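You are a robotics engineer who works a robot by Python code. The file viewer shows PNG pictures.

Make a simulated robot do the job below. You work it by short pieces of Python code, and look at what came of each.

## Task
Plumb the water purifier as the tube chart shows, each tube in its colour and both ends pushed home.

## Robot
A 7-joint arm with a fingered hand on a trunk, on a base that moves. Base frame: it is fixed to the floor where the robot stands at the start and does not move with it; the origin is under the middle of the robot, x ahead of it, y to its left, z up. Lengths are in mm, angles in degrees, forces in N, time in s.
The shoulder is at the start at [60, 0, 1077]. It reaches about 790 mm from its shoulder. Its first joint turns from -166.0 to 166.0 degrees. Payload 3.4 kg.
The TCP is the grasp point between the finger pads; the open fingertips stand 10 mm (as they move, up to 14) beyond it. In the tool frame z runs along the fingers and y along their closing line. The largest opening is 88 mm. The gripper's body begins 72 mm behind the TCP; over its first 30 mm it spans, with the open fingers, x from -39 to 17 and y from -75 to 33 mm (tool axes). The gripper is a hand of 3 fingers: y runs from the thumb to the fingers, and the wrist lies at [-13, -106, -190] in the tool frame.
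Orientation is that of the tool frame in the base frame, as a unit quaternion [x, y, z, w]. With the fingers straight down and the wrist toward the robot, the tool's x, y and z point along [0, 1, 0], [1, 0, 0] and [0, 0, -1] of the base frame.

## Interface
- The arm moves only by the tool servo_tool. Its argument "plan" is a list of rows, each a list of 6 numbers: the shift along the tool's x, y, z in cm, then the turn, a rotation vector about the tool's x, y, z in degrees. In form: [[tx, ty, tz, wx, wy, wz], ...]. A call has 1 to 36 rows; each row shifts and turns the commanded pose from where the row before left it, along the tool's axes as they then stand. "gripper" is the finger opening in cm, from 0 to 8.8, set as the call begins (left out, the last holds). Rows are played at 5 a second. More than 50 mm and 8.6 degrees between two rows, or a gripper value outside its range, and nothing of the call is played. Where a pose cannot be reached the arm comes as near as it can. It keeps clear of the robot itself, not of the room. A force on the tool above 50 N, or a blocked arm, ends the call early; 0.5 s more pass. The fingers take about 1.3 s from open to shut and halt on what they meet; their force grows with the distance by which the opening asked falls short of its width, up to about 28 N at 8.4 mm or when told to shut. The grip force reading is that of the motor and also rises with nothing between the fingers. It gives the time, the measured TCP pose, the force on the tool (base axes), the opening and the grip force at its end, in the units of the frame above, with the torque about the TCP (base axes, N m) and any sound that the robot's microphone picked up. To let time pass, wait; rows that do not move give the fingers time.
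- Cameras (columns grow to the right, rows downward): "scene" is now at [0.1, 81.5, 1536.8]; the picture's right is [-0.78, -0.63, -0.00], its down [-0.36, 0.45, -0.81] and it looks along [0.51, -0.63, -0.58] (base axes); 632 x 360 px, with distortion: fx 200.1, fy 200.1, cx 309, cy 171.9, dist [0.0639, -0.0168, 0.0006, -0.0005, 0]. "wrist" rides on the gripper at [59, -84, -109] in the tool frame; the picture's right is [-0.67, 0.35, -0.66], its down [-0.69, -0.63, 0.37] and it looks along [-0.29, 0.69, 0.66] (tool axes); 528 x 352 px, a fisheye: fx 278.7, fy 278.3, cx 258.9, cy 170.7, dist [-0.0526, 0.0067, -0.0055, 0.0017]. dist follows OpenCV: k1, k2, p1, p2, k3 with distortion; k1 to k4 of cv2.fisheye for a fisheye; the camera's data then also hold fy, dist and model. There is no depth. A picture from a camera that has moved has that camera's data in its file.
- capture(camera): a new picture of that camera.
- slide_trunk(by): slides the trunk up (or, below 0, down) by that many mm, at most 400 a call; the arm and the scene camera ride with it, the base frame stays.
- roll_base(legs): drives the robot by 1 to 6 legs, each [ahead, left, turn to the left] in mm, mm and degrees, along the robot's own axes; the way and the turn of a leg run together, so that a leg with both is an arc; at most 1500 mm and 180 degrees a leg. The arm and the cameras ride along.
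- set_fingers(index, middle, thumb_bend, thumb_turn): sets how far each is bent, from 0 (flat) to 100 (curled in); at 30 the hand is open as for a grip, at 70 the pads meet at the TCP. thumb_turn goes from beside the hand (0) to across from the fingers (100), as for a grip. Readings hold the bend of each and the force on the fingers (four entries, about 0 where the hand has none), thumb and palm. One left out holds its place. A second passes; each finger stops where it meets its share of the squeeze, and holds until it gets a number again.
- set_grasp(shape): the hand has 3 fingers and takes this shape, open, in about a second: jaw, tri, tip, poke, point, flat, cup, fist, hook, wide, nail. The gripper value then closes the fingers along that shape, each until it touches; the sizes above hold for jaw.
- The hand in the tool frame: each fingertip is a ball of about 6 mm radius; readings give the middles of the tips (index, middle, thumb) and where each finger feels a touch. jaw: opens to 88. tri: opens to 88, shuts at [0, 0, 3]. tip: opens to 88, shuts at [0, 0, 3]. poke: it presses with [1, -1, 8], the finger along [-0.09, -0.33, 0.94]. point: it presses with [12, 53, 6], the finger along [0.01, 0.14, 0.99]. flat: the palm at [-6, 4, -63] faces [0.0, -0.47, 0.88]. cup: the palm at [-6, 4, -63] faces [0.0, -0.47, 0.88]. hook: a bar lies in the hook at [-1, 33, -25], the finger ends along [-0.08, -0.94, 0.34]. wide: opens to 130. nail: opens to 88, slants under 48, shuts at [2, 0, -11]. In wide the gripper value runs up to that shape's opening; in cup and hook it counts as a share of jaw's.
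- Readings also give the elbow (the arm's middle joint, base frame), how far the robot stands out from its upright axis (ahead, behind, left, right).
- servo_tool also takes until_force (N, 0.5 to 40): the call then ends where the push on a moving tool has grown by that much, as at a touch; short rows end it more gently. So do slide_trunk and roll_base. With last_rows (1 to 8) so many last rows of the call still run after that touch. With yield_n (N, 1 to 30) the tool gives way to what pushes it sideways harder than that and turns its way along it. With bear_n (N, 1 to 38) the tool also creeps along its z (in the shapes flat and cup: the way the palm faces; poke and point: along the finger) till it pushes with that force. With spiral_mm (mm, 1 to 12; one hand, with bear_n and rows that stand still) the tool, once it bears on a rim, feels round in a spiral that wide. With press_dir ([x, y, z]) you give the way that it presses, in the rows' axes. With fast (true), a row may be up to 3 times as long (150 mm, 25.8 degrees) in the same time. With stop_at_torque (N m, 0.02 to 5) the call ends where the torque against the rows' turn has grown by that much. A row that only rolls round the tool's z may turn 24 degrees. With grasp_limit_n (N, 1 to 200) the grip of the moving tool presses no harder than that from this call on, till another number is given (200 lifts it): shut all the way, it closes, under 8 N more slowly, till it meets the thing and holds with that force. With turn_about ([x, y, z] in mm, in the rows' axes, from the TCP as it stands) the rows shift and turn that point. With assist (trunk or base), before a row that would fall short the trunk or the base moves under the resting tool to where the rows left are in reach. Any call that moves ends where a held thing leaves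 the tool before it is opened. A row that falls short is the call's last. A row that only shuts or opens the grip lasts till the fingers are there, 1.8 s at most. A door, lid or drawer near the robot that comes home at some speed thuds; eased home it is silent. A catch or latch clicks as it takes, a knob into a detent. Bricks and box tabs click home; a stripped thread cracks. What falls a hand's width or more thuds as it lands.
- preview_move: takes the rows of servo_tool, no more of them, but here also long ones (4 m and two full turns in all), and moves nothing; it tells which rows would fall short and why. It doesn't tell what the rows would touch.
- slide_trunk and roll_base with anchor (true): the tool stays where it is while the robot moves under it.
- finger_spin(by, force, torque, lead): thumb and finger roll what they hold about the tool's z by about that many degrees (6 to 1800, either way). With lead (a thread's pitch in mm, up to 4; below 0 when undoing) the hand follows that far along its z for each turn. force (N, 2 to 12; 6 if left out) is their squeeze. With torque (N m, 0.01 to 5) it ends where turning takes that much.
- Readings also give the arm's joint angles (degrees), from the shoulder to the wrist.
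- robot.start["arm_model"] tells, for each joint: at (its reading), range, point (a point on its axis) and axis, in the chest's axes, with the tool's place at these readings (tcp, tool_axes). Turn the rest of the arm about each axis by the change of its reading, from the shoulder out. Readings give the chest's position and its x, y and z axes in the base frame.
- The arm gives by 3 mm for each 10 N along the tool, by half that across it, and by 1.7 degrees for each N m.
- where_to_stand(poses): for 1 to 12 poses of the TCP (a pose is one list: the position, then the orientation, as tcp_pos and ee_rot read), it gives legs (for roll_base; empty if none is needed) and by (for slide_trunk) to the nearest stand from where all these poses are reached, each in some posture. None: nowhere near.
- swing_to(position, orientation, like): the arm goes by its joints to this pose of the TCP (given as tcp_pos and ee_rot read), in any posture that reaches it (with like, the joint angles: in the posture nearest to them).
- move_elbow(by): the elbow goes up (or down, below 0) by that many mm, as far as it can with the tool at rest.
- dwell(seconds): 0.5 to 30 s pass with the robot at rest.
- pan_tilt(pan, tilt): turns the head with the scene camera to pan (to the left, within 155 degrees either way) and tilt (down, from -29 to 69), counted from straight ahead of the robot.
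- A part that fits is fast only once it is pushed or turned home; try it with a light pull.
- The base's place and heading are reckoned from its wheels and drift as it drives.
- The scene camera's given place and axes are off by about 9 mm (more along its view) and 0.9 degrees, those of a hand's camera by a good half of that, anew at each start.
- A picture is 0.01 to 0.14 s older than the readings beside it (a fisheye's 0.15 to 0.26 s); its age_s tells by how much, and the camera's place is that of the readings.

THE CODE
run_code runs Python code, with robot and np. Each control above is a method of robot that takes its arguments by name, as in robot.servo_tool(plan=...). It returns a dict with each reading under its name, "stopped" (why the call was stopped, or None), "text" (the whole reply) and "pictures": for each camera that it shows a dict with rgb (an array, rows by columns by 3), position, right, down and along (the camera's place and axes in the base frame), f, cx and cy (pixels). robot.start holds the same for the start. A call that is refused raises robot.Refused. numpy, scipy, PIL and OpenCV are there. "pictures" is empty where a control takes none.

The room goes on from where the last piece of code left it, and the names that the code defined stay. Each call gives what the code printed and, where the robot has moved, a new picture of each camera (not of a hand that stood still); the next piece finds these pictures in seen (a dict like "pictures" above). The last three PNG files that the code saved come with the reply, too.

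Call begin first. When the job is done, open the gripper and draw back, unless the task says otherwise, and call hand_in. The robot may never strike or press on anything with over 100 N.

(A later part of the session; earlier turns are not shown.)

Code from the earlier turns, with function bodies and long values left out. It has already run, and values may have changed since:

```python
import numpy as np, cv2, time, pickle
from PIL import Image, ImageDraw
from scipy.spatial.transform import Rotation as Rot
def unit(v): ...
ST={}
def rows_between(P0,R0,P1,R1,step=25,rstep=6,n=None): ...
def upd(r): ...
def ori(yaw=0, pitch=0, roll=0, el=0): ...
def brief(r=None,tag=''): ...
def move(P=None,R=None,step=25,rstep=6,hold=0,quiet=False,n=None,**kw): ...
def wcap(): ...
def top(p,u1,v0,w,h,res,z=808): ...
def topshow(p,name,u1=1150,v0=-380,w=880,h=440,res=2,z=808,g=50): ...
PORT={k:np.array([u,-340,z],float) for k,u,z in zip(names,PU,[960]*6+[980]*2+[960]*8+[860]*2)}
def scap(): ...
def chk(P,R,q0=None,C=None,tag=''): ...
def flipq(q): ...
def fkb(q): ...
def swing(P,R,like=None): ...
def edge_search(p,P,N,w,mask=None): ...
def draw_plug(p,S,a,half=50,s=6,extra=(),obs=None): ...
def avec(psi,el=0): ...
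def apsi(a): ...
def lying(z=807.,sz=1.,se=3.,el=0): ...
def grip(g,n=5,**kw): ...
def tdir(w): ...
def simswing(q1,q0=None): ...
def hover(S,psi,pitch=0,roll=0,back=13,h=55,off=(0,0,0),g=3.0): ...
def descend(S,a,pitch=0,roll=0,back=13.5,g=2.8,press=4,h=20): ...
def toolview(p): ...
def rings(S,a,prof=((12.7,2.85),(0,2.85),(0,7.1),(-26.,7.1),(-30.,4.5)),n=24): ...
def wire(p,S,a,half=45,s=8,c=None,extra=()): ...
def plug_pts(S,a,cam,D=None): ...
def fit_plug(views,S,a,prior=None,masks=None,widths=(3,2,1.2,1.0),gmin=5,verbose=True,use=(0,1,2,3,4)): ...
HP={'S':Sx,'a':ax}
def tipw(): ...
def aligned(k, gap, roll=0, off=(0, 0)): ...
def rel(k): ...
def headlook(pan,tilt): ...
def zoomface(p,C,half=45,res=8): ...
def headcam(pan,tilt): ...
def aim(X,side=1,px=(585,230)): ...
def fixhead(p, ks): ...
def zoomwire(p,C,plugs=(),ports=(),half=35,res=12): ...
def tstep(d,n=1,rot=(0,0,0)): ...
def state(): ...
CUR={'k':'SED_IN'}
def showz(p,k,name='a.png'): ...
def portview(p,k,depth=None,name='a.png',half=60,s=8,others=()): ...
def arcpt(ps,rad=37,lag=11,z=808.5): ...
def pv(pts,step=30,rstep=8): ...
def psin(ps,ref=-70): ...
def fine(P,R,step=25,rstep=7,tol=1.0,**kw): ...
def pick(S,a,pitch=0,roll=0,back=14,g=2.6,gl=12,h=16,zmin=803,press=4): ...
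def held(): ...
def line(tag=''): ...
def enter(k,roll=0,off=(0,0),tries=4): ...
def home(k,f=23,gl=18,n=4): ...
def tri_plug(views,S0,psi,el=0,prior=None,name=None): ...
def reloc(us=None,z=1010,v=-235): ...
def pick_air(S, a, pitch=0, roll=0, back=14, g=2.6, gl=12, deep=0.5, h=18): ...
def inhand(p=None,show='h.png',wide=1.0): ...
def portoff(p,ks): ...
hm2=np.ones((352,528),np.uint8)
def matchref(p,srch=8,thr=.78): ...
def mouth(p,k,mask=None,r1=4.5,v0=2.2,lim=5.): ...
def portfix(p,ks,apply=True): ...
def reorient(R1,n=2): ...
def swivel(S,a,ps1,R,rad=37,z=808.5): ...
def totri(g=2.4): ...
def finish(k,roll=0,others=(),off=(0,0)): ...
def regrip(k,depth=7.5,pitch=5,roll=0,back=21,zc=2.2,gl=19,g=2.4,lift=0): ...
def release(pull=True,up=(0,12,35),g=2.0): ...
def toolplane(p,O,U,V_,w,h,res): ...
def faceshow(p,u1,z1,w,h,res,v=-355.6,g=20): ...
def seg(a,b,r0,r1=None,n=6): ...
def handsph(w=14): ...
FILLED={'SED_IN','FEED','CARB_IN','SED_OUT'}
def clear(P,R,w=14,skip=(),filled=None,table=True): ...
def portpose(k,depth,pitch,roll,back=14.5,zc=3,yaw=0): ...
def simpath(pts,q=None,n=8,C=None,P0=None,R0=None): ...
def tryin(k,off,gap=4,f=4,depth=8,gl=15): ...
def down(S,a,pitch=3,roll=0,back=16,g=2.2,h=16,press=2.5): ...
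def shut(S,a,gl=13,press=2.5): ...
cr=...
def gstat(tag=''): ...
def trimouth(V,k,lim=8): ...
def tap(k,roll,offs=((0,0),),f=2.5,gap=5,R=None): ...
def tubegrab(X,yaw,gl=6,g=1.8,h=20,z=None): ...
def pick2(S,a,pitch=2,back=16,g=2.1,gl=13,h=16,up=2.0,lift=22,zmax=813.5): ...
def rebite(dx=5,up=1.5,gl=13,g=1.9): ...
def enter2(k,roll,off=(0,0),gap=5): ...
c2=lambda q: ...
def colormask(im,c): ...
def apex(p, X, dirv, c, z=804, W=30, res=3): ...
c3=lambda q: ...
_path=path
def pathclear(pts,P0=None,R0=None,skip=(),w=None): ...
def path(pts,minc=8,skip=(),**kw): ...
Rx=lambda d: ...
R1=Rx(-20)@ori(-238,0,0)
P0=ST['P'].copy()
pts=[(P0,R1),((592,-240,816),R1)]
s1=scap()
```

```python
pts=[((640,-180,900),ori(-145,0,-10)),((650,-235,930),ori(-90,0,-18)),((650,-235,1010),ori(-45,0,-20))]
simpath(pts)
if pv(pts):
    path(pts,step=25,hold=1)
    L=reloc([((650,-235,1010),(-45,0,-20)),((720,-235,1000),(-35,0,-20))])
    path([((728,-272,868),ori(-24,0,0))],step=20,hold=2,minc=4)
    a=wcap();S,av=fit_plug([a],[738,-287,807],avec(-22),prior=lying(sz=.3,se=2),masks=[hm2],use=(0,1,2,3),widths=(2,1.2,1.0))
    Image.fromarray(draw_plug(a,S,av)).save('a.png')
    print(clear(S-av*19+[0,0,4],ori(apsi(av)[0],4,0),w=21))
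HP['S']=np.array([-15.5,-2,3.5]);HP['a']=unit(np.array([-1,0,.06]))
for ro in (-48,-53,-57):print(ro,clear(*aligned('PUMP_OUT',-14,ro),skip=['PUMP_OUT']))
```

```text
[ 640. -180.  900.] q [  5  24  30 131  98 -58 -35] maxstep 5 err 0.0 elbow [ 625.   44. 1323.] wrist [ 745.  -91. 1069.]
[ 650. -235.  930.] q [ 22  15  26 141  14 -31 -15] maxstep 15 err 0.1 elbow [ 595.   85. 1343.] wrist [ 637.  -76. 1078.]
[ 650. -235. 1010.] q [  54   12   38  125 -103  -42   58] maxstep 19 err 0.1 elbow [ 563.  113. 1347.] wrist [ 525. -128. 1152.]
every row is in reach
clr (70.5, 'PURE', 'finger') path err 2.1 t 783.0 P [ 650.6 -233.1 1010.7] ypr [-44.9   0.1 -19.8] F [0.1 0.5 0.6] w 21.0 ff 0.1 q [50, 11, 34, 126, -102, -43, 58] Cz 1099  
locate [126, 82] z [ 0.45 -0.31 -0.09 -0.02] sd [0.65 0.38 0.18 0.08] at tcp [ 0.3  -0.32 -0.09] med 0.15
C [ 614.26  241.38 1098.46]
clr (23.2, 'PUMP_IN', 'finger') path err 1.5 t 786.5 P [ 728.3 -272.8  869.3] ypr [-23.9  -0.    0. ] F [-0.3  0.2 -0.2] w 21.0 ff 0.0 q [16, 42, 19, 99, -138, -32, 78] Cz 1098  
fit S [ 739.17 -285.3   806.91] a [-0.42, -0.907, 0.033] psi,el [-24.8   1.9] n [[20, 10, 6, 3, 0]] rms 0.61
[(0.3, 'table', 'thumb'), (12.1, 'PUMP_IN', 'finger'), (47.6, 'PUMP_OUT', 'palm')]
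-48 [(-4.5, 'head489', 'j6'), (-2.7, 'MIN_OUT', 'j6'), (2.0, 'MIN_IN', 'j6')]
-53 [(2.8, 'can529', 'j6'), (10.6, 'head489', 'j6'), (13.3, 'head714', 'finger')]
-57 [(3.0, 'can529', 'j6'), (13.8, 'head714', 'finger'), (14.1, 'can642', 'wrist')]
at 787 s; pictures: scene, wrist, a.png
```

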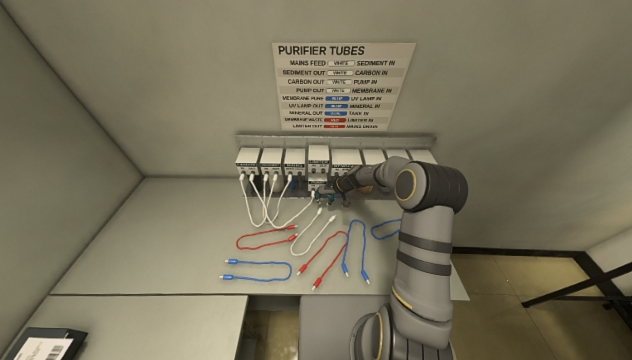

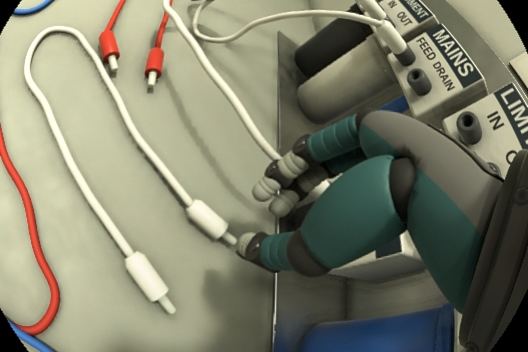

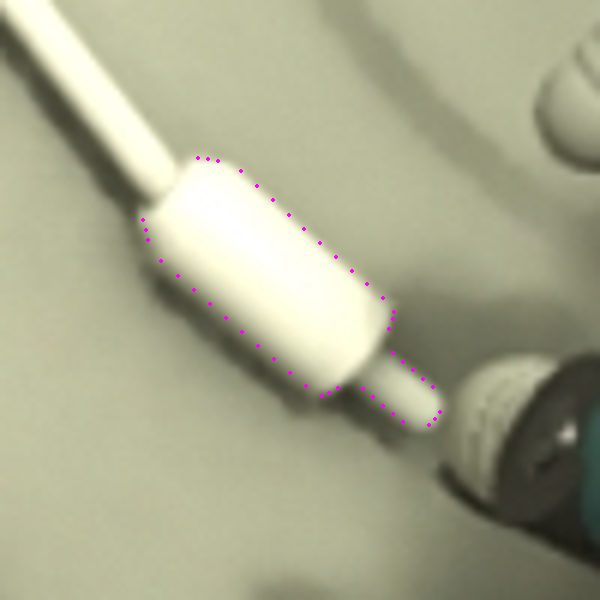

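```python
print(pick2(S,av,pitch=6.5,back=19.5,g=2.1,up=1.5,lift=16))
for ro in (-52,-54,-56):print(ro,clear(*aligned('PUMP_OUT',-14,ro),skip=['PUMP_OUT']))
```

```text
down t 791.3 P [ 748.8 -267.   811.3] ypr [-24.5   6.7   0.4] F [-0.8  1.1  0.3] w 21.5 ff 0.0 q [20, 51, 29, 104, -134, -13, 65] Cz 1098  
    [0.1, 0.0, 0.0, 0.1, 0.0, 0.1] None
   predicted in tool [-20.   -1.2   6.7] [-0.99 -0.01  0.12]
shut t 793.5 P [ 749.8 -267.1  811.9] ypr [-24.5   6.6   0.4] F [-0.5  0.9  2.2] w 8.0 ff 13.4 q [20, 51, 29, 104, -134, -13, 65] Cz 1098  
 w 8.0 tips [[8.1, 9.3, 4.1], [-6.6, 10.1, 2.9], [0.3, -11.1, 2.5]] dz [np.float64(0.5), np.float64(1.4), np.float64(0.9)] ff [6.3, 5.1] 11.8
pred [-18.5  -1.9   4.9]
inhand S [-19.3  -0.7  10.1] zc 4.3 yaw 0.2 pitch 16.7 grid [  4.  16. -19.] sc 5.67 w 7.5 touch z [3.5, 4.4, 3.8]
 w 7.5 tips [[8.1, 9.3, 4.1], [-6.6, 10.1, 2.9], [0.3, -11.1, 2.5]] dz [np.float64(-0.6), np.float64(1.5), np.float64(1.3)] ff [5.8, 5.7] 11.8
True
-52 [(17.8, 'PUMP_IN', 'finger'), (21.9, 'head714', 'finger'), (22.6, 'table', 'cam')]
-54 [(17.9, 'table', 'cam'), (18.1, 'PUMP_IN', 'finger'), (21.9, 'head714', 'finger')]
-56 [(13.2, 'table', 'cam'), (18.5, 'PUMP_IN', 'finger'), (21.9, 'head714', 'finger')]
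at 795 s; pictures: scene, wrist, h.png
```

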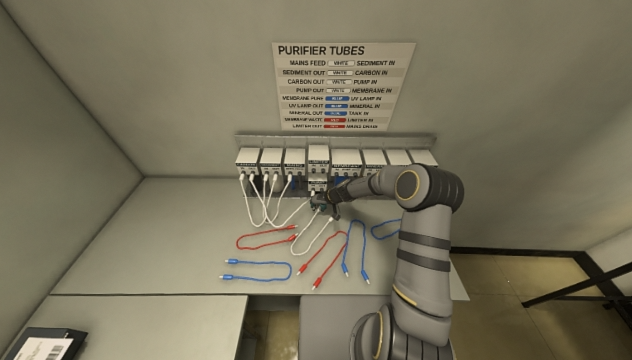

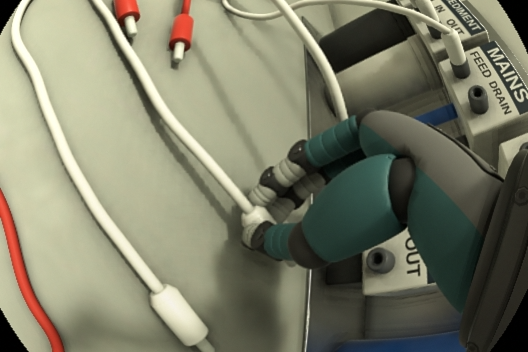

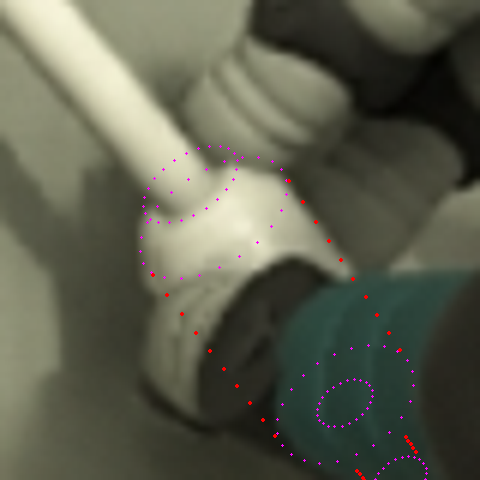

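```python
def touchdown(press=3):
    for i in range(3):
        r=upd(robot.servo_tool(plan=[[0]*6]*3,bear_n=press,press_dir=tdir([0,0,-1])))
        if r.get('touch') and ST['F'][2]>1.5:break
    print('touch z %.1f'%ST['P'][2],ST['F'].round(1),r['finger forces'],r.get('touch'))
def rebite(dx=5,up=1.5,gl=13,g=1.9,lift=18):
    r=upd(robot.servo_tool(plan=rows_between(ST['P'],ST['R'],np.array([ST['P'][0],ST['P'][1],806]),ST['R'],step=3),until_force=2))
    r=upd(robot.servo_tool(plan=[[0]*6]*2,gripper=g))
    d=ST['R'][:,0]*[1,1,0]*dx+[0,0,1]
    r=upd(robot.servo_tool(plan=tstep(d,2)+[[0]*6]))
    touchdown();ST['wdown']=wcap()
    r=upd(robot.servo_tool(plan=tstep((0,0,up),1)+[[0]*6]*2))
    r=upd(robot.servo_tool(plan=[[0]*6]*2,gripper=0,grasp_limit_n=gl));brief(r,'shut');gstat()
    at=np.array([-1,0,ST['R'][2,0]*-1]);HP['a']=unit(at);HP['S']=np.array([HP['S'][0]-dx,-1.8,2.6+abs(HP['S'][0]-dx)*HP['a'][2]])
    if r['gripper_width']<4:return False
    move(ST['P']+[0,0,lift],step=8,quiet=True);wcap();print('pred',HP['S'].round(1),HP['a'].round(2));inhand();gstat();return held()
HP['S'][0]=-20
print(rebite(-4,up=1.2))
Image.fromarray(np.hstack([cr(ST['wdown']),cr(ST['w'])])).save('a.png')
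```

```text
touch z 810.9 [-0.9  0.6  2.9] [2.2, 0.0, 0.0, 0.0, 0.0, 0.1] [[11.4, 15.7, 10.7], None, None]
shut t 802.4 P [ 748.3 -271.3  812.3] ypr [-24.4   6.4   0.1] F [-0.4  1.5  1.2] w 8.9 ff 12.6 q [20, 51, 28, 103, -132, -14, 64] Cz 1098  
 w 8.9 tips [[7.4, 9.9, 3.4], [-7.9, 8.9, 3.3], [-0.1, -12.9, 2.4]] dz [np.float64(0.5), np.float64(0.2), np.float64(0.5)] ff [6.7, 4.2] 11.4
pred [-16.   -1.8   4.4] [-0.99  0.    0.11]
inhand S [-18.2  -2.    8. ] zc 5.0 yaw -0.1 pitch 9.1 grid [  5.5   8.  -19. ] sc 6.52 w 8.2 touch z [4.3, 4.8, 3.8]
 w 8.2 tips [[7.6, 9.0, 2.3], [-7.3, 8.2, 2.3], [-0.7, -12.6, 3.0]] dz [np.float64(2.0), np.float64(2.5), np.float64(0.8)] ff [6.4, 5.7] 11.5
True
at 803 s; pictures: scene, wrist, h.png, a.png
```

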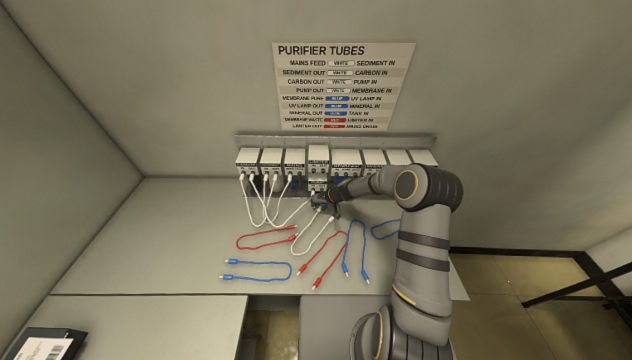

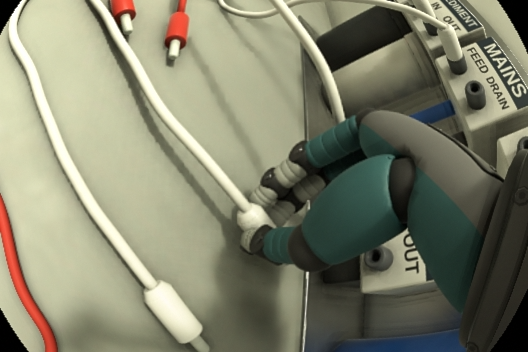

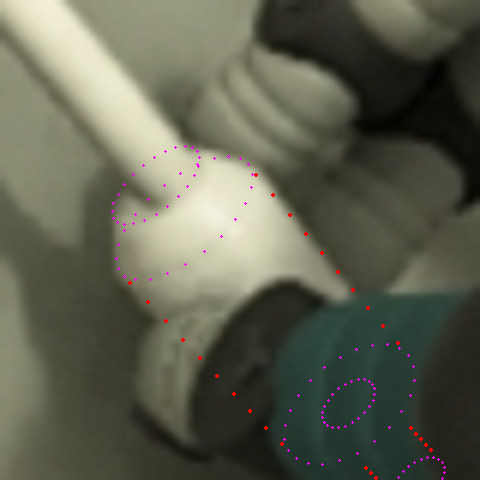

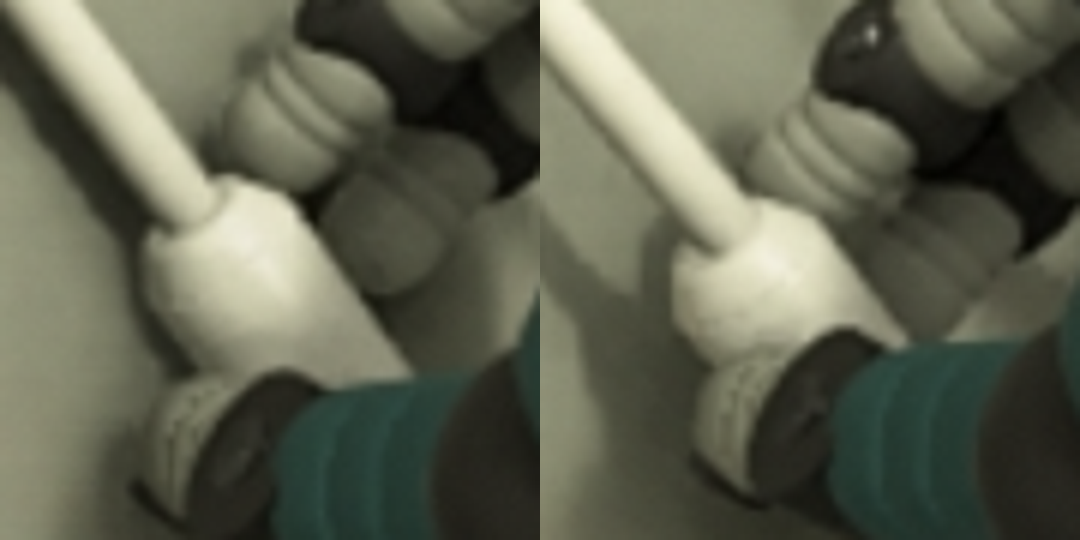

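```python
HP['S'][0]=-18.2
print(rebite(-2,up=0.0))
for ro in (-52,-54,-56):print(ro,clear(*aligned('PUMP_OUT',-14,ro),skip=['PUMP_OUT']))
```

```text
touch z 811.2 [-1.2  1.8  1. ] [0.0, 0.0, 0.0, 0.0, 0.0, 0.0] None
shut t 812.2 P [ 747.3 -272.3  811. ] ypr [-24.7   6.4   0. ] F [-1.6  0.5  2.5] w 7.5 ff 13.7 q [19, 51, 27, 102, -131, -15, 63] Cz 1098  
 w 7.5 tips [[6.8, 9.6, 4.3], [-8.0, 8.7, 3.2], [0.3, -11.7, 3.2]] dz [np.float64(-0.5), np.float64(0.8), np.float64(-0.7)] ff [6.5, 5.8] 12.2
pred [-16.2  -1.8   4.4] [-0.99  0.    0.11]
inhand S [-16.9  -1.3   7.1] zc 4.1 yaw 0.0 pitch 10.2 grid [  4.75  10.   -18.  ] sc 6.56 w 7.0 touch z [4.3, 4.3, 3.1]
 w 7.0 tips [[6.8, 9.6, 4.3], [-8.0, 8.7, 3.2], [0.3, -11.7, 3.2]] dz [np.float64(0.0), np.float64(1.1), np.float64(-0.1)] ff [6.7, 6.5] 13.3
True
-52 [(18.1, 'PUMP_IN', 'finger'), (18.5, 'head714', 'finger'), (20.7, 'MIN_OUT', 'j6')]
-54 [(18.5, 'PUMP_IN', 'finger'), (18.5, 'head714', 'finger'), (24.1, 'table', 'cam')]
-56 [(18.5, 'head714', 'finger'), (18.9, 'PUMP_IN', 'finger'), (19.1, 'table', 'cam')]
at 813 s; pictures: scene, wrist, h.png
```

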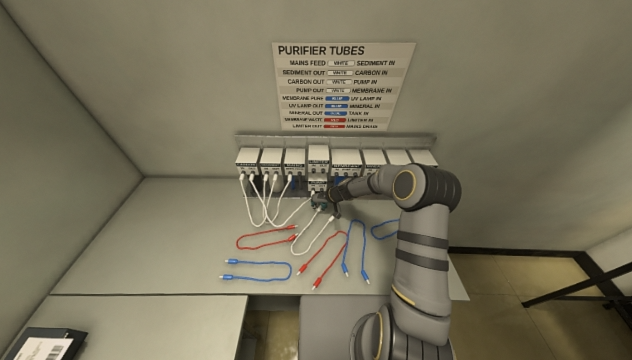

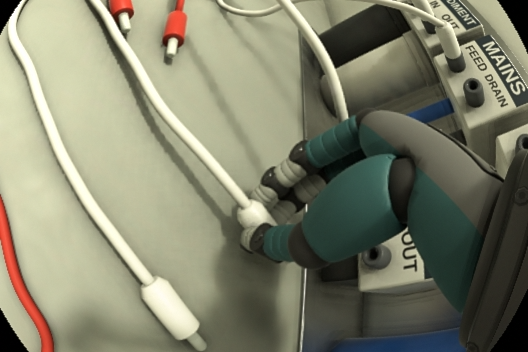

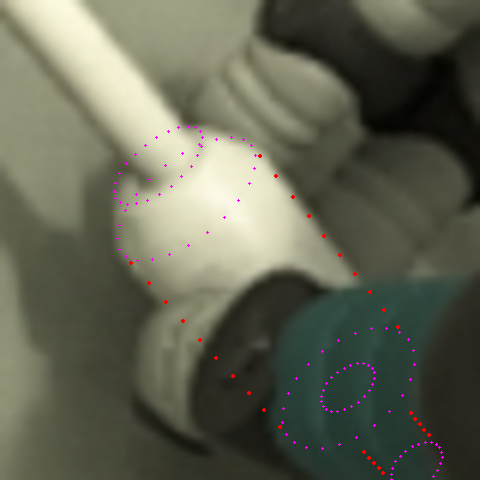

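```python
k='PUMP_OUT';CUR['k']=k
pts=[((738,-265,850),ori(-10,8,-20)),aligned(k,36,-52)]
simpath(pts+[aligned(k,-14,-52)])
if pv(pts+[aligned(k,-14,-52)]):
    path(pts,step=14,hold=1);gstat()
    p=wcap();inhand();z=portfix(p,[k],apply=False);portview(p,k,-rel(k)[1],half=90,s=5,others=('PUMP_IN',));print(rel(k))
```

```text
[ 738. -265.  850.] q [  39   58   39  101 -131  -35   41] maxstep 5 err 0.0 elbow [ 489.  -20. 1212.] wrist [ 579. -223.  992.]
[ 733. -273.  864.] q [  44   82   41   79 -134  -68   34] maxstep 4 err 0.0 elbow [ 457.  -29. 1107.] wrist [ 519. -252.  897.]
[ 733. -323.  864.] q [  35   88   41   59 -135  -73   43] maxstep 3 err 0.2 elbow [ 490.  -50. 1079.] wrist [ 519. -302.  897.]
every row is in reach
clr (13.6, 'PUMP_IN', 'finger') path err 2.0 t 816.7 P [ 732.8 -275.1  863.7] ypr [ -0.   10.3 -51.6] F [-1.   0.4  0.3] w 7.0 ff 13.0 q [43, 82, 40, 79, -133, -68, 34] Cz 1098  
 w 7.0 tips [[6.8, 9.6, 4.3], [-8.0, 8.7, 3.2], [0.3, -11.7, 3.2]] dz [np.float64(-0.6), np.float64(-0.3), np.float64(-0.2)] ff [6.4, 6.3] 12.9
inhand S [-16.6  -1.4   7.2] zc 4.2 yaw 0.0 pitch 10.5 grid [  4.  10. -16.] sc 5.56 w 7.0 touch z [3.7, 2.9, 3.0]
portfix [('PUMP_OUT', 0.99, [0.7, 0.5])] -> [0.3 0.5 0.3]
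[-0.4 34.2 -0.1]
at 817 s; pictures: scene, wrist, h.png, a.png
```

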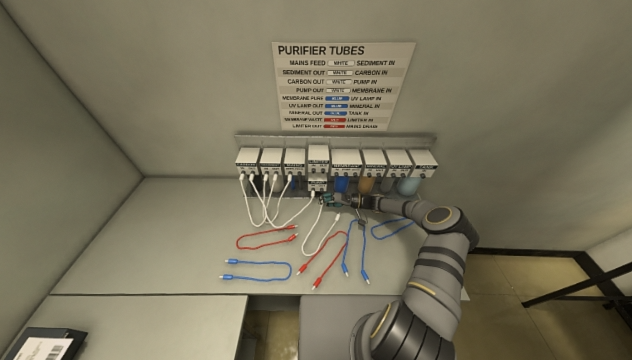

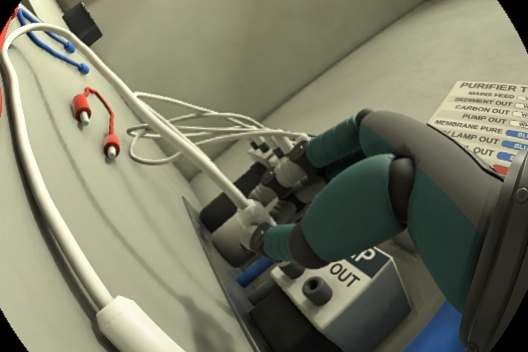

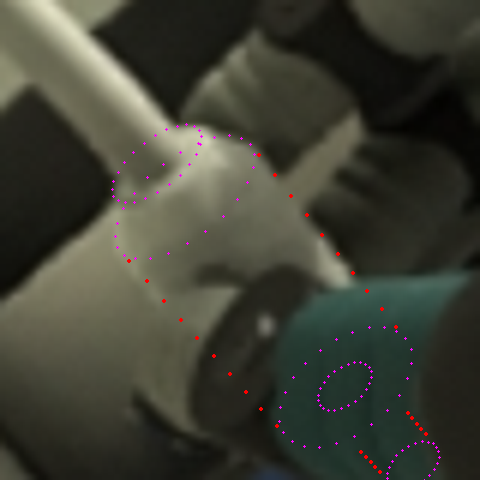

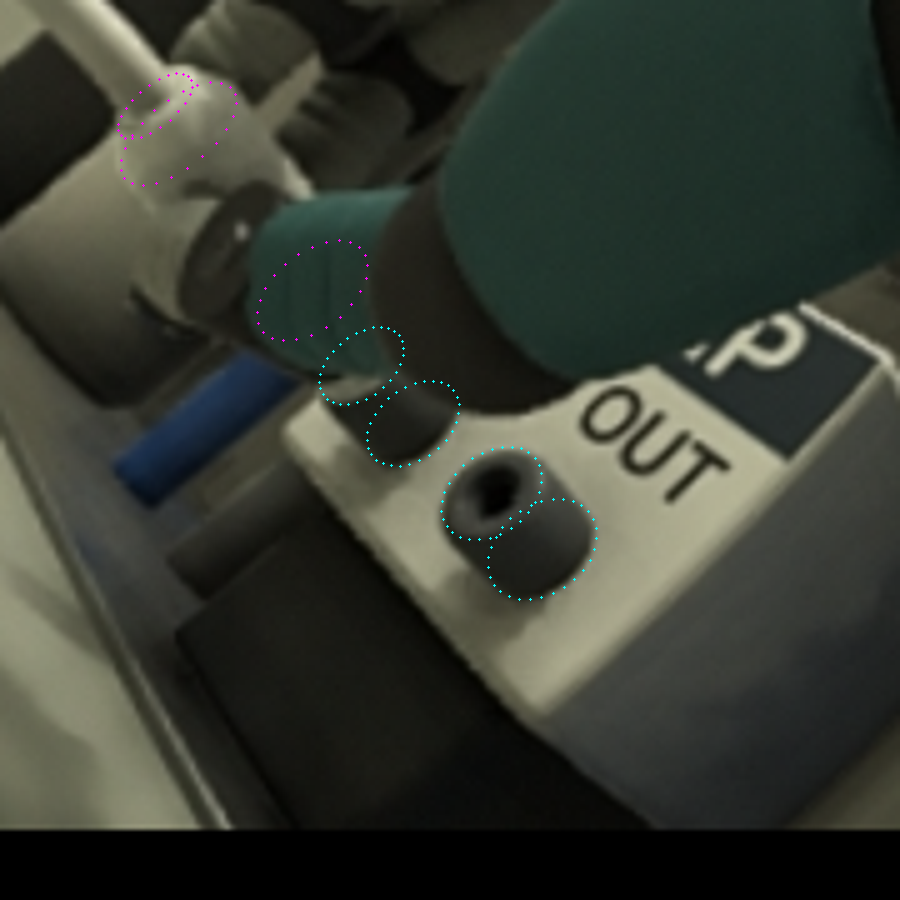

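```python
def finish2(k,roll,off=(0,0),up=(0,12,35),n=3):
    ok=enter2(k,roll,off);print('entered',ok);gstat()
    if ok:
        ok=home(k,n=n);print('snap',ok);gstat()
    if ok:
        release(up=np.array(up,float));FILLED.add(k);portview(ST['wopen'],k,11.5,half=80,s=5)
    else:
        p=wcap();inhand();print(rel(k));portview(p,k,-rel(k)[1],half=80,s=5)
    return ok
ok=finish2(k,-52,off=(.3,.3),up=(-14,18,11))
```

```text
pre t 819.6 tip [-0.1  4.   0. ] F [-0.9 -0.2  0.3] T [-0.03 -0.02  0.  ] w 7.0 x [6.8, -8.0, 0.3]  
in  t 821.8 tip [ 0.5 -1.1  0.3] F [ 0.9  0.1 -0.2] T [-0.02  0.02  0.01] w 7.0 x [6.8, -8.0, 0.3] stopped in row 8: the force on the tool  
adj [ 0.5  0.  -0.1] t 822.9 tip [ 1.  -1.5  0.2] F [0.6 2.4 1.5] T [-0.03  0.02 -0.01] w 7.0 x [6.8, -8.0, 0.3]  
adj [0.4 0.  0.9] t 823.9 tip [ 1.3 -1.1  0.8] F [-0.9  3.2  0.8] T [-0.01  0.03 -0.01] w 7.0 x [6.8, -8.0, 1.0]  
adj [-0.5  0.   0.5] t 824.9 tip [ 0.8 -2.4  1.7] F [-0.1  5.8  1.7] T [ 0.   -0.02  0.03] w 7.0 x [6.8, -8.0, 1.0]  
entered False
 w 7.0 tips [[6.8, 9.6, 4.3], [-8.0, 8.7, 3.2], [1.0, -12.2, 2.3]] dz [np.float64(-0.4), np.float64(1.2), np.float64(0.9)] ff [6.8, 6.2] 13.2
inhand S [-15.5  -1.6   7.6] zc 4.2 yaw -0.8 pitch 12.1 grid [  4.   6. -16.] sc 5.83 w 7.0 touch z [3.9, 4.4, 3.2]
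[ 1.3 -1.4  0.8]
at 825 s; pictures: scene, wrist, h.png, a.png
```

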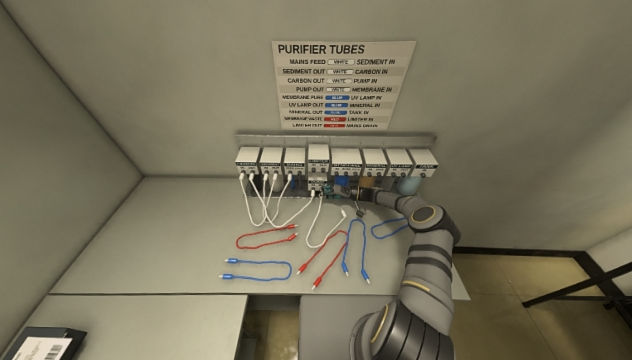

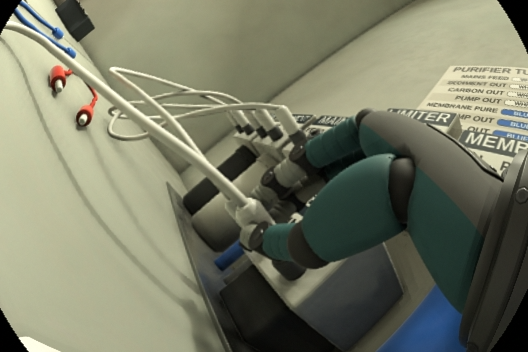

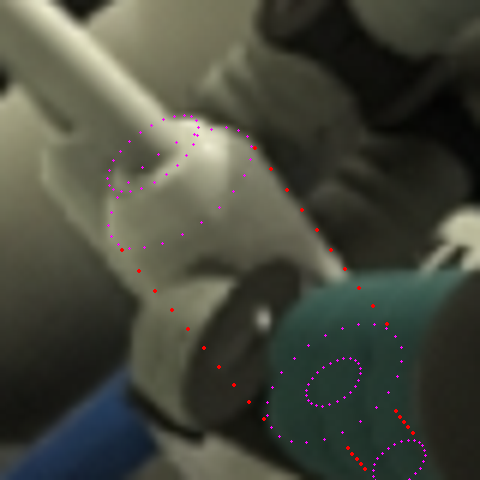

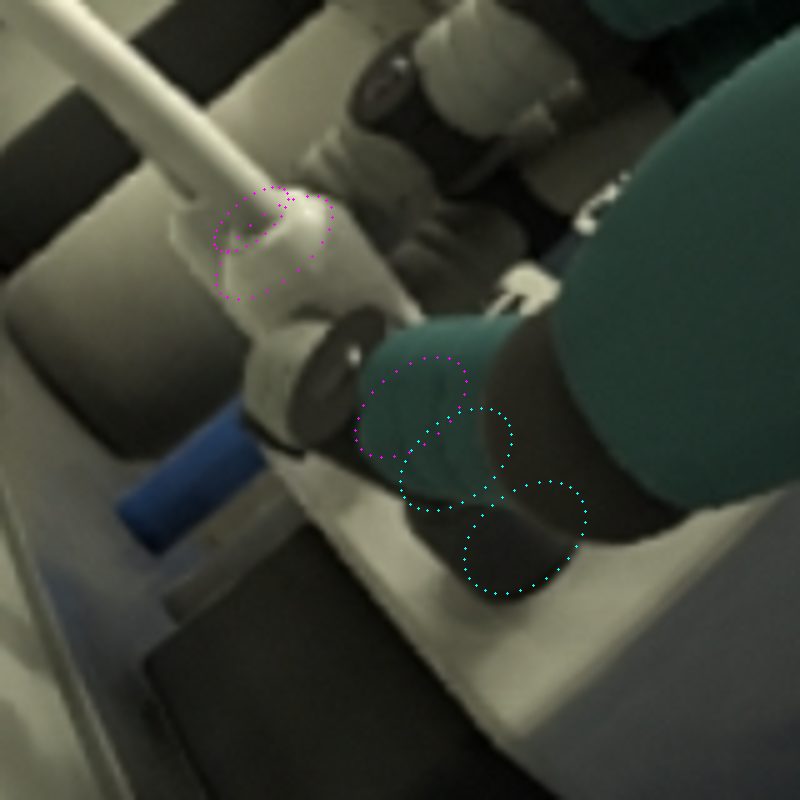

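```python
r=upd(robot.servo_tool(plan=tstep((0,0,.8),1)+[[0]*6]*4,bear_n=9,press_dir=tdir([0,-1,0])));line('adj');gstat()
r=upd(robot.servo_tool(plan=[[0]*6]*3,bear_n=9,press_dir=tdir([0,-1,0])));line('adj');gstat()
p=wcap();inhand();print(rel(k))
```

```text
adj t 826.1 tip [ 0.8 -4.4  1.2] F [-0.6  6.3 -0.9] T [0.07 0.   0.01] w 7.0 x [8.3, -8.0, 1.0]  
 w 7.0 tips [[8.3, 9.5, 3.9], [-8.0, 8.7, 3.2], [1.0, -12.2, 2.3]] dz [np.float64(-0.4), np.float64(0.5), np.float64(0.0)] ff [6.9, 5.0] 14.2
adj t 827.2 tip [ 0.8 -4.9  0.7] F [ 0.1  7.9 -0.8] T [0.01 0.07 0.03] w 7.1 x [8.3, -8.0, 1.0]  
 w 7.1 tips [[8.3, 9.5, 3.9], [-8.0, 8.7, 3.2], [1.0, -12.2, 2.3]] dz [np.float64(-1.0), np.float64(0.3), np.float64(1.2)] ff [6.9, 5.6] 14.4
inhand S [-14.9  -1.6   7.3] zc 4.5 yaw -0.1 pitch 10.8 grid [  4.75   8.   -16.  ] sc 5.64 w 7.1 touch z [2.9, 3.5, 3.5]
[ 0.6 -4.3  1.1]
at 827 s; pictures: scene, wrist, h.png
```

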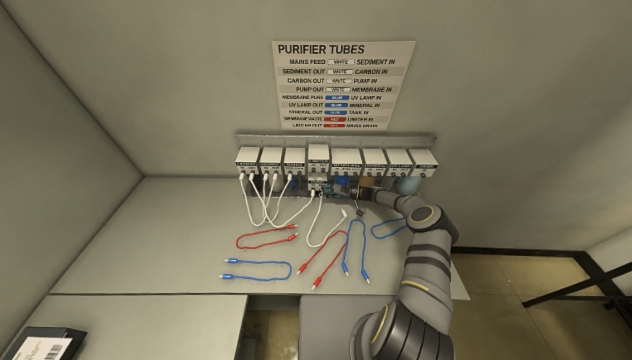

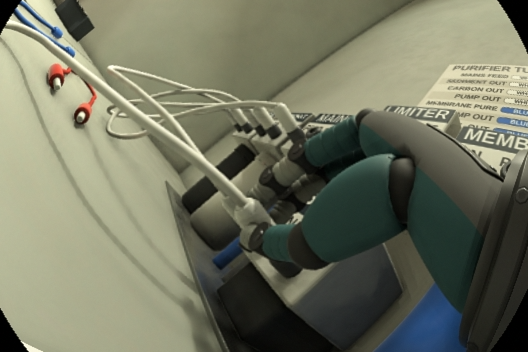

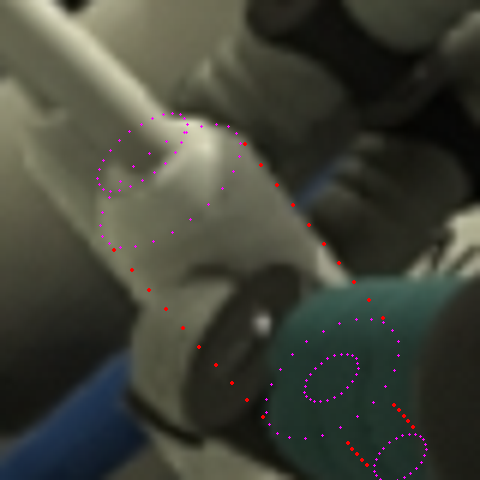

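```python
ok=home(k,n=4);print('snap',ok);gstat()
if ok:
    release(up=np.array([-14,18,11.]));FILLED.add(k);portview(ST['wopen'],k,11.5,half=80,s=5)
    path([(ST['P']+[-10,30,25],ori(0,6,-40)),((665,-255,900),ori(-20,0,-5))],step=18,hold=1)
    a=wcap();Image.fromarray(a['rgb']).resize((1056,704),Image.BICUBIC).save('b.png');topshow(a,'c.png',u1=800,v0=-350,w=220,h=220,res=3,z=807,g=20)
else:
    p=wcap();inhand();print(rel(k));portview(p,k,-rel(k)[1],half=80,s=5)
```

```text
push t 828.9 tip [ 1.1 -7.2  1.4] F [-1.6 17.3  0.1] T [ 0.01 -0.01  0.09] w 6.6 x [6.3, -7.5, 2.7]  
push t 830.1 tip [ -0.2 -10.7   1.6] F [-1.6 18.1  0.7] T [ 0.01 -0.01  0.1 ] w 6.5 x [6.3, -7.5, 5.8]  
push t 831.0 tip [  0.2 -12.6   2.9] F [-1.7 17.9  1. ] T [-0.03 -0.02  0.1 ] w 6.5 x [6.3, -7.5, 6.8]  
push t 832.0 tip [ -0.8 -13.7   2.6] F [-2.1 20.1  2.6] T [0.   0.   0.09] w 6.5 x [6.3, -7.5, 8.0]  
snap False
 w 6.5 tips [[6.3, 9.4, 4.6], [-7.5, 8.2, 3.0], [8.0, -12.0, 2.3]] dz [np.float64(-0.3), np.float64(2.0), np.float64(0.9)] ff [8.9, 7.1] 18.7
inhand S [-6.2 -1.5  7.1] zc 5.6 yaw -0.3 pitch 13.6 grid [ 5.5 12.  -7. ] sc 4.41 w 6.5 touch z [4.3, 5.0, 3.2]
[ 0.7 -5.   1.4]
at 832 s; pictures: scene, wrist, h.png, a.png
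```

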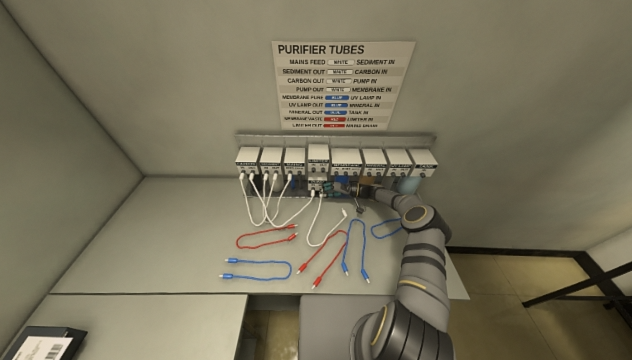

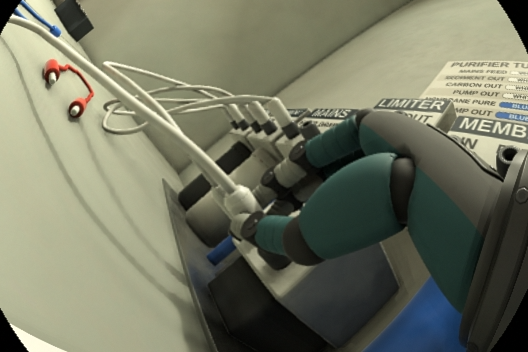

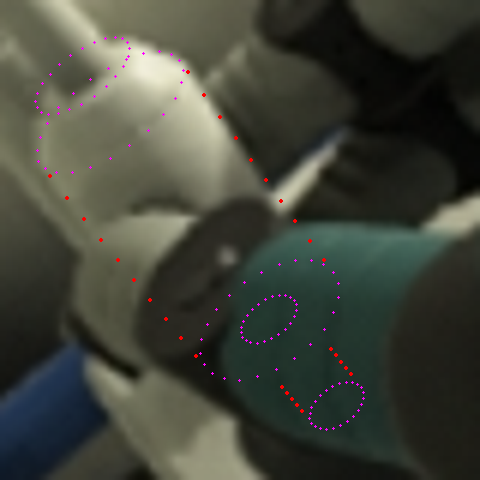

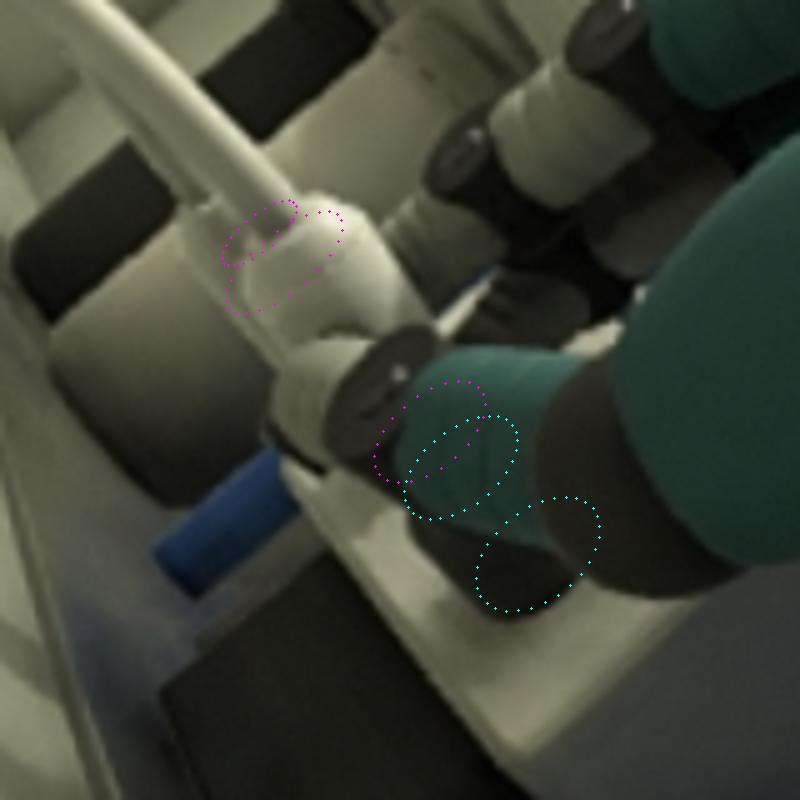

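```python
r=upd(robot.servo_tool(plan=tstep((0,4.5,0),2)+[[0]*6]));line('ease')
r=upd(robot.servo_tool(plan=[[0]*6]*2,gripper=2.1));line('open')
P,R=portpose(k,6.5,8,-52,back=21,zc=2.6);print(clear(P,R,w=21,skip=[k]),clear(P-[0,14,0],R,skip=[k]))
fine(P,R,step=6,tol=.8);line('pos')
p=wcap()
Sw=PORT[k]+[0,12.7-6.5,0];av=np.array([0,-1.,0])
Image.fromarray(np.hstack([draw_plug(p,Sw,av,half=45,s=6),portview(p,k,6.5,name=None,half=45,s=6)])).save('a.png')
```

```text
ease t 832.7 tip [ 0.  -4.5  1.1] F [-0.7 10.   0.9] T [-0.03  0.05  0.08] w 6.6 x [6.3, -7.5, 8.0]  
open t 835.5 tip [-0.3 -2.6  0.1] F [0.4 1.  0.2] T [-0.    0.03 -0.01] w 19.8 x [6.3, -6.1, 0.7]  
[(15.9, 'PUMP_IN', 'finger'), (23.2, 'MIN_OUT', 'j6'), (27.1, 'head489', 'j6')] [(15.6, 'head714', 'finger'), (16.1, 'MIN_OUT', 'j6'), (16.8, 'head489', 'j6')]
err 5.3 0.6 t 836.3 P [ 736.3 -316.7  864.9] ypr [ -0.3   8.3 -52.2] F [ 0.5 -0.6 -0.6] w 19.7 ff 0.0 q [34, 87, 39, 61, -133, -74, 43] Cz 1095  
pos t 837.0 tip [ 2.1  7.6 -4.4] F [-0.4 -0.2 -0.1] T [-0.02  0.01  0.01] w 19.7 x [6.3, -6.1, 1.7]
at 837 s; pictures: scene, wrist, a.png
```

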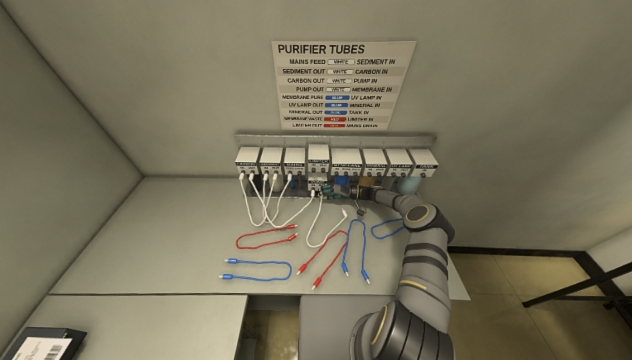

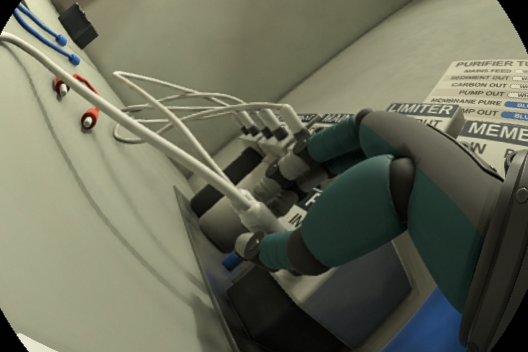

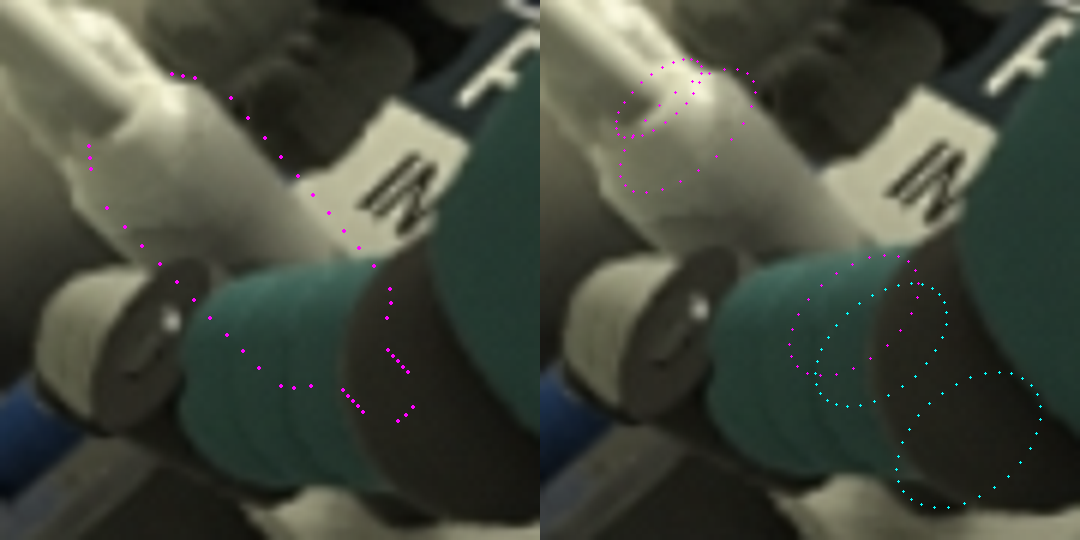

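```python
Sw=PORT[k]+[0,12.7-6.5,-.5]
HP['S']=ST['R'].T@(Sw-ST['P']);HP['a']=ST['R'].T@np.array([0,-1.,0]);print(HP)
r=upd(robot.servo_tool(plan=[[0]*6]*3,gripper=0,grasp_limit_n=19));line('regrip');gstat()
ok=home(k,f=26,gl=20,n=3);print('snap',ok);gstat()
if ok:
    release(up=np.array([-14,18,11.]));FILLED.add(k);portview(ST['wopen'],k,11.5,half=80,s=5)
    path([(ST['P']+[-10,30,25],ori(0,6,-40)),((665,-255,900),ori(-20,0,-5))],step=18,hold=1)
    a=wcap();Image.fromarray(a['rgb']).resize((1056,704),Image.BICUBIC).save('b.png');topshow(a,'c.png',u1=800,v0=-350,w=220,h=220,res=3,z=807,g=20)
else:
    p=wcap();inhand();print(rel(k));portview(p,k,-rel(k)[1],half=80,s=5)
```

```text
{'S': array([-20.42,   0.11,   6.23]), 'a': array([-0.99,  0.  ,  0.14])}
regrip t 838.4 tip [ 0.5 -6.4 -0.6] F [0.2 0.8 0.3] T [-0.   -0.04 -0.01] w 8.0 x [6.8, -8.6, 0.2]  
 w 8.0 tips [[6.8, 9.7, 3.6], [-8.6, 10.7, 3.2], [0.2, -11.6, 2.3]] dz [np.float64(0.6), np.float64(-0.3), np.float64(0.2)] ff [10.4, 7.2] 18.0
push t 839.9 tip [  1.8 -12.1  -0.2] F [-1.1 17.6  0.5] T [-0.03 -0.    0.13] w 7.4 x [7.6, -7.6, 3.2]  
push t 841.0 tip [  2.2 -15.4   0.6] F [-1.2 20.7  3.1] T [-0.06  0.04  0.14] w 8.0 x [7.6, -7.6, 6.1]  
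push t 841.9 tip [  2.4 -16.6   1.7] F [-3.  20.7  0.4] T [-0.14  0.03  0.15] w 8.1 x [7.6, -8.9, 7.1]  
snap False
 w 8.1 tips [[7.6, 11.0, 3.7], [-8.9, 10.3, 1.9], [7.1, -9.7, 1.9]] dz [np.float64(-0.5), np.float64(1.2), np.float64(1.3)] ff [9.8, 7.5] 20.1
inhand S [-17.4   0.4   6.5] zc 3.8 yaw -0.0 pitch 9.0 grid [  4.   8. -18.] sc 4.70 w 8.1 touch z [3.2, 3.1, 3.2]
[  3.2 -13.6   1.3]
at 842 s; pictures: scene, wrist, h.png, a.png
```

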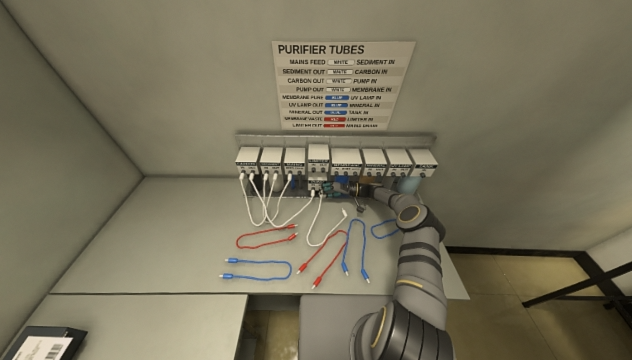

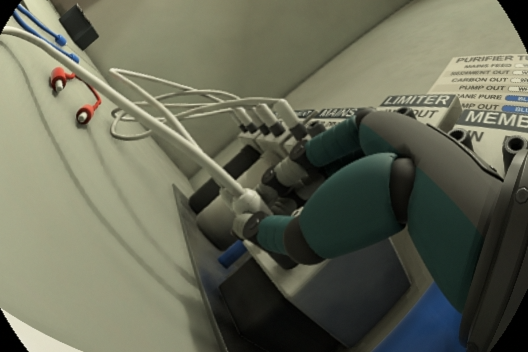

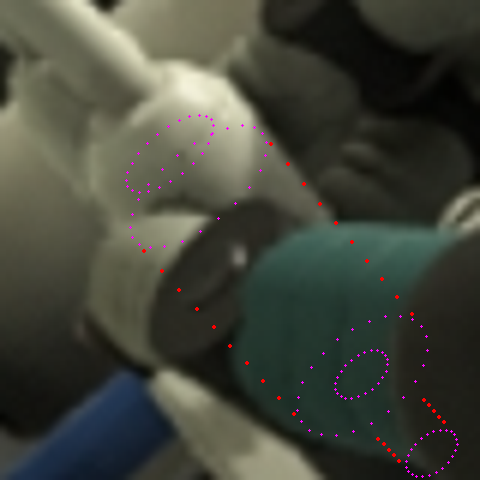

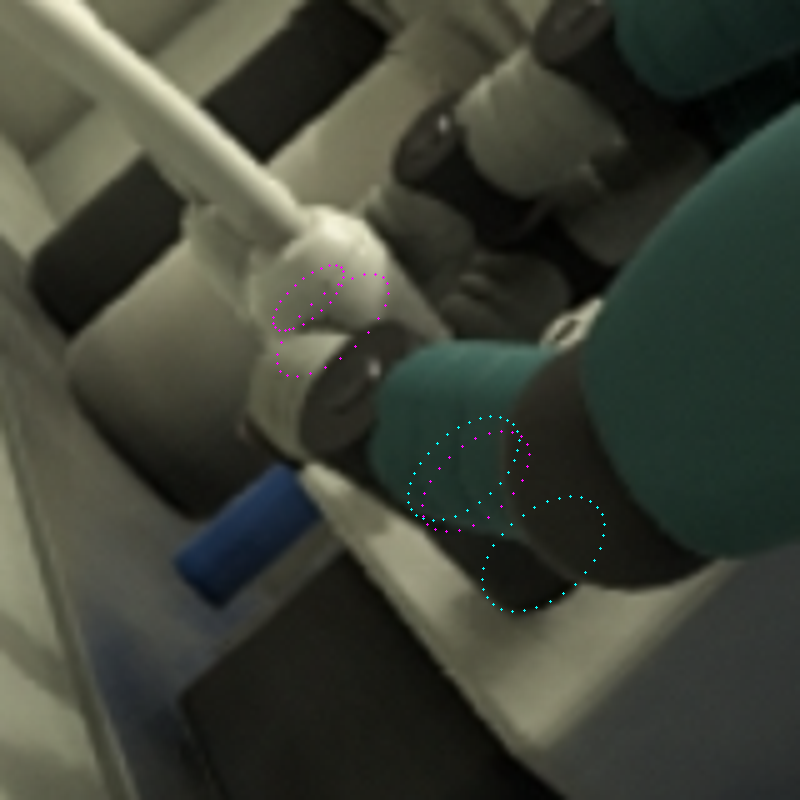

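```python
def moment(k):
    r_=(ST['P']-(PORT[k]+[0,-2,0]))/1000;return ST['T']+np.cross(r_,ST['F']),r_[1]
def home2(k,f=24,gl=19,n=4,ff=0.,K=2.5,first=3):
    CUR['k']=k;snap=False
    for i in range(n):
        M,L=moment(k);l=-np.array([M[2],0,-M[0]])/max(L,.015)/K
        if i==0:l=l-ff*ST['R'][:,1]*[1,0,1]
        nn=np.linalg.norm(l);l=l*min(1,3.5/max(nn,1e-6))
        r=upd(robot.servo_tool(plan=tstep(l,2)+[[0]*6]*(first if i==0 else 1),bear_n=f,grasp_limit_n=gl,press_dir=tdir([0,-1,0])));line('push %s'%l.round(1));print('    M',moment(k)[0].round(2))
        if r.get('heard'):snap='snap' in str(r['heard']);break
        if not held() or ST['P'][1]<-333:break
    return snap
print(moment(k))
ok=home2(k,f=24,gl=20,n=2,first=1);print('snap',ok);gstat()
p=wcap();portview(p,k,11.5,half=80,s=5)
```

```text
(array([-0.21,  0.02,  0.19]), np.float64(0.019146956752154894))
push [-2.4 -0.  -2.6] t 843.1 tip [  0.1 -17.3  -0.9] F [ 1.2 14.3  3.7] T [-0.11 -0.04  0.14] w 8.1 x [6.5, -8.3, 6.8]  snap
    M [-0.07 -0.02  0.07]
snap True
 w 8.1 tips [[6.5, 11.7, 3.7], [-8.3, 11.0, 2.5], [6.8, -9.2, 1.7]] dz [np.float64(0.2), np.float64(1.3), np.float64(0.9)] ff [11.5, 10.0] 18.8
at 843 s; pictures: scene, wrist, a.png
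```

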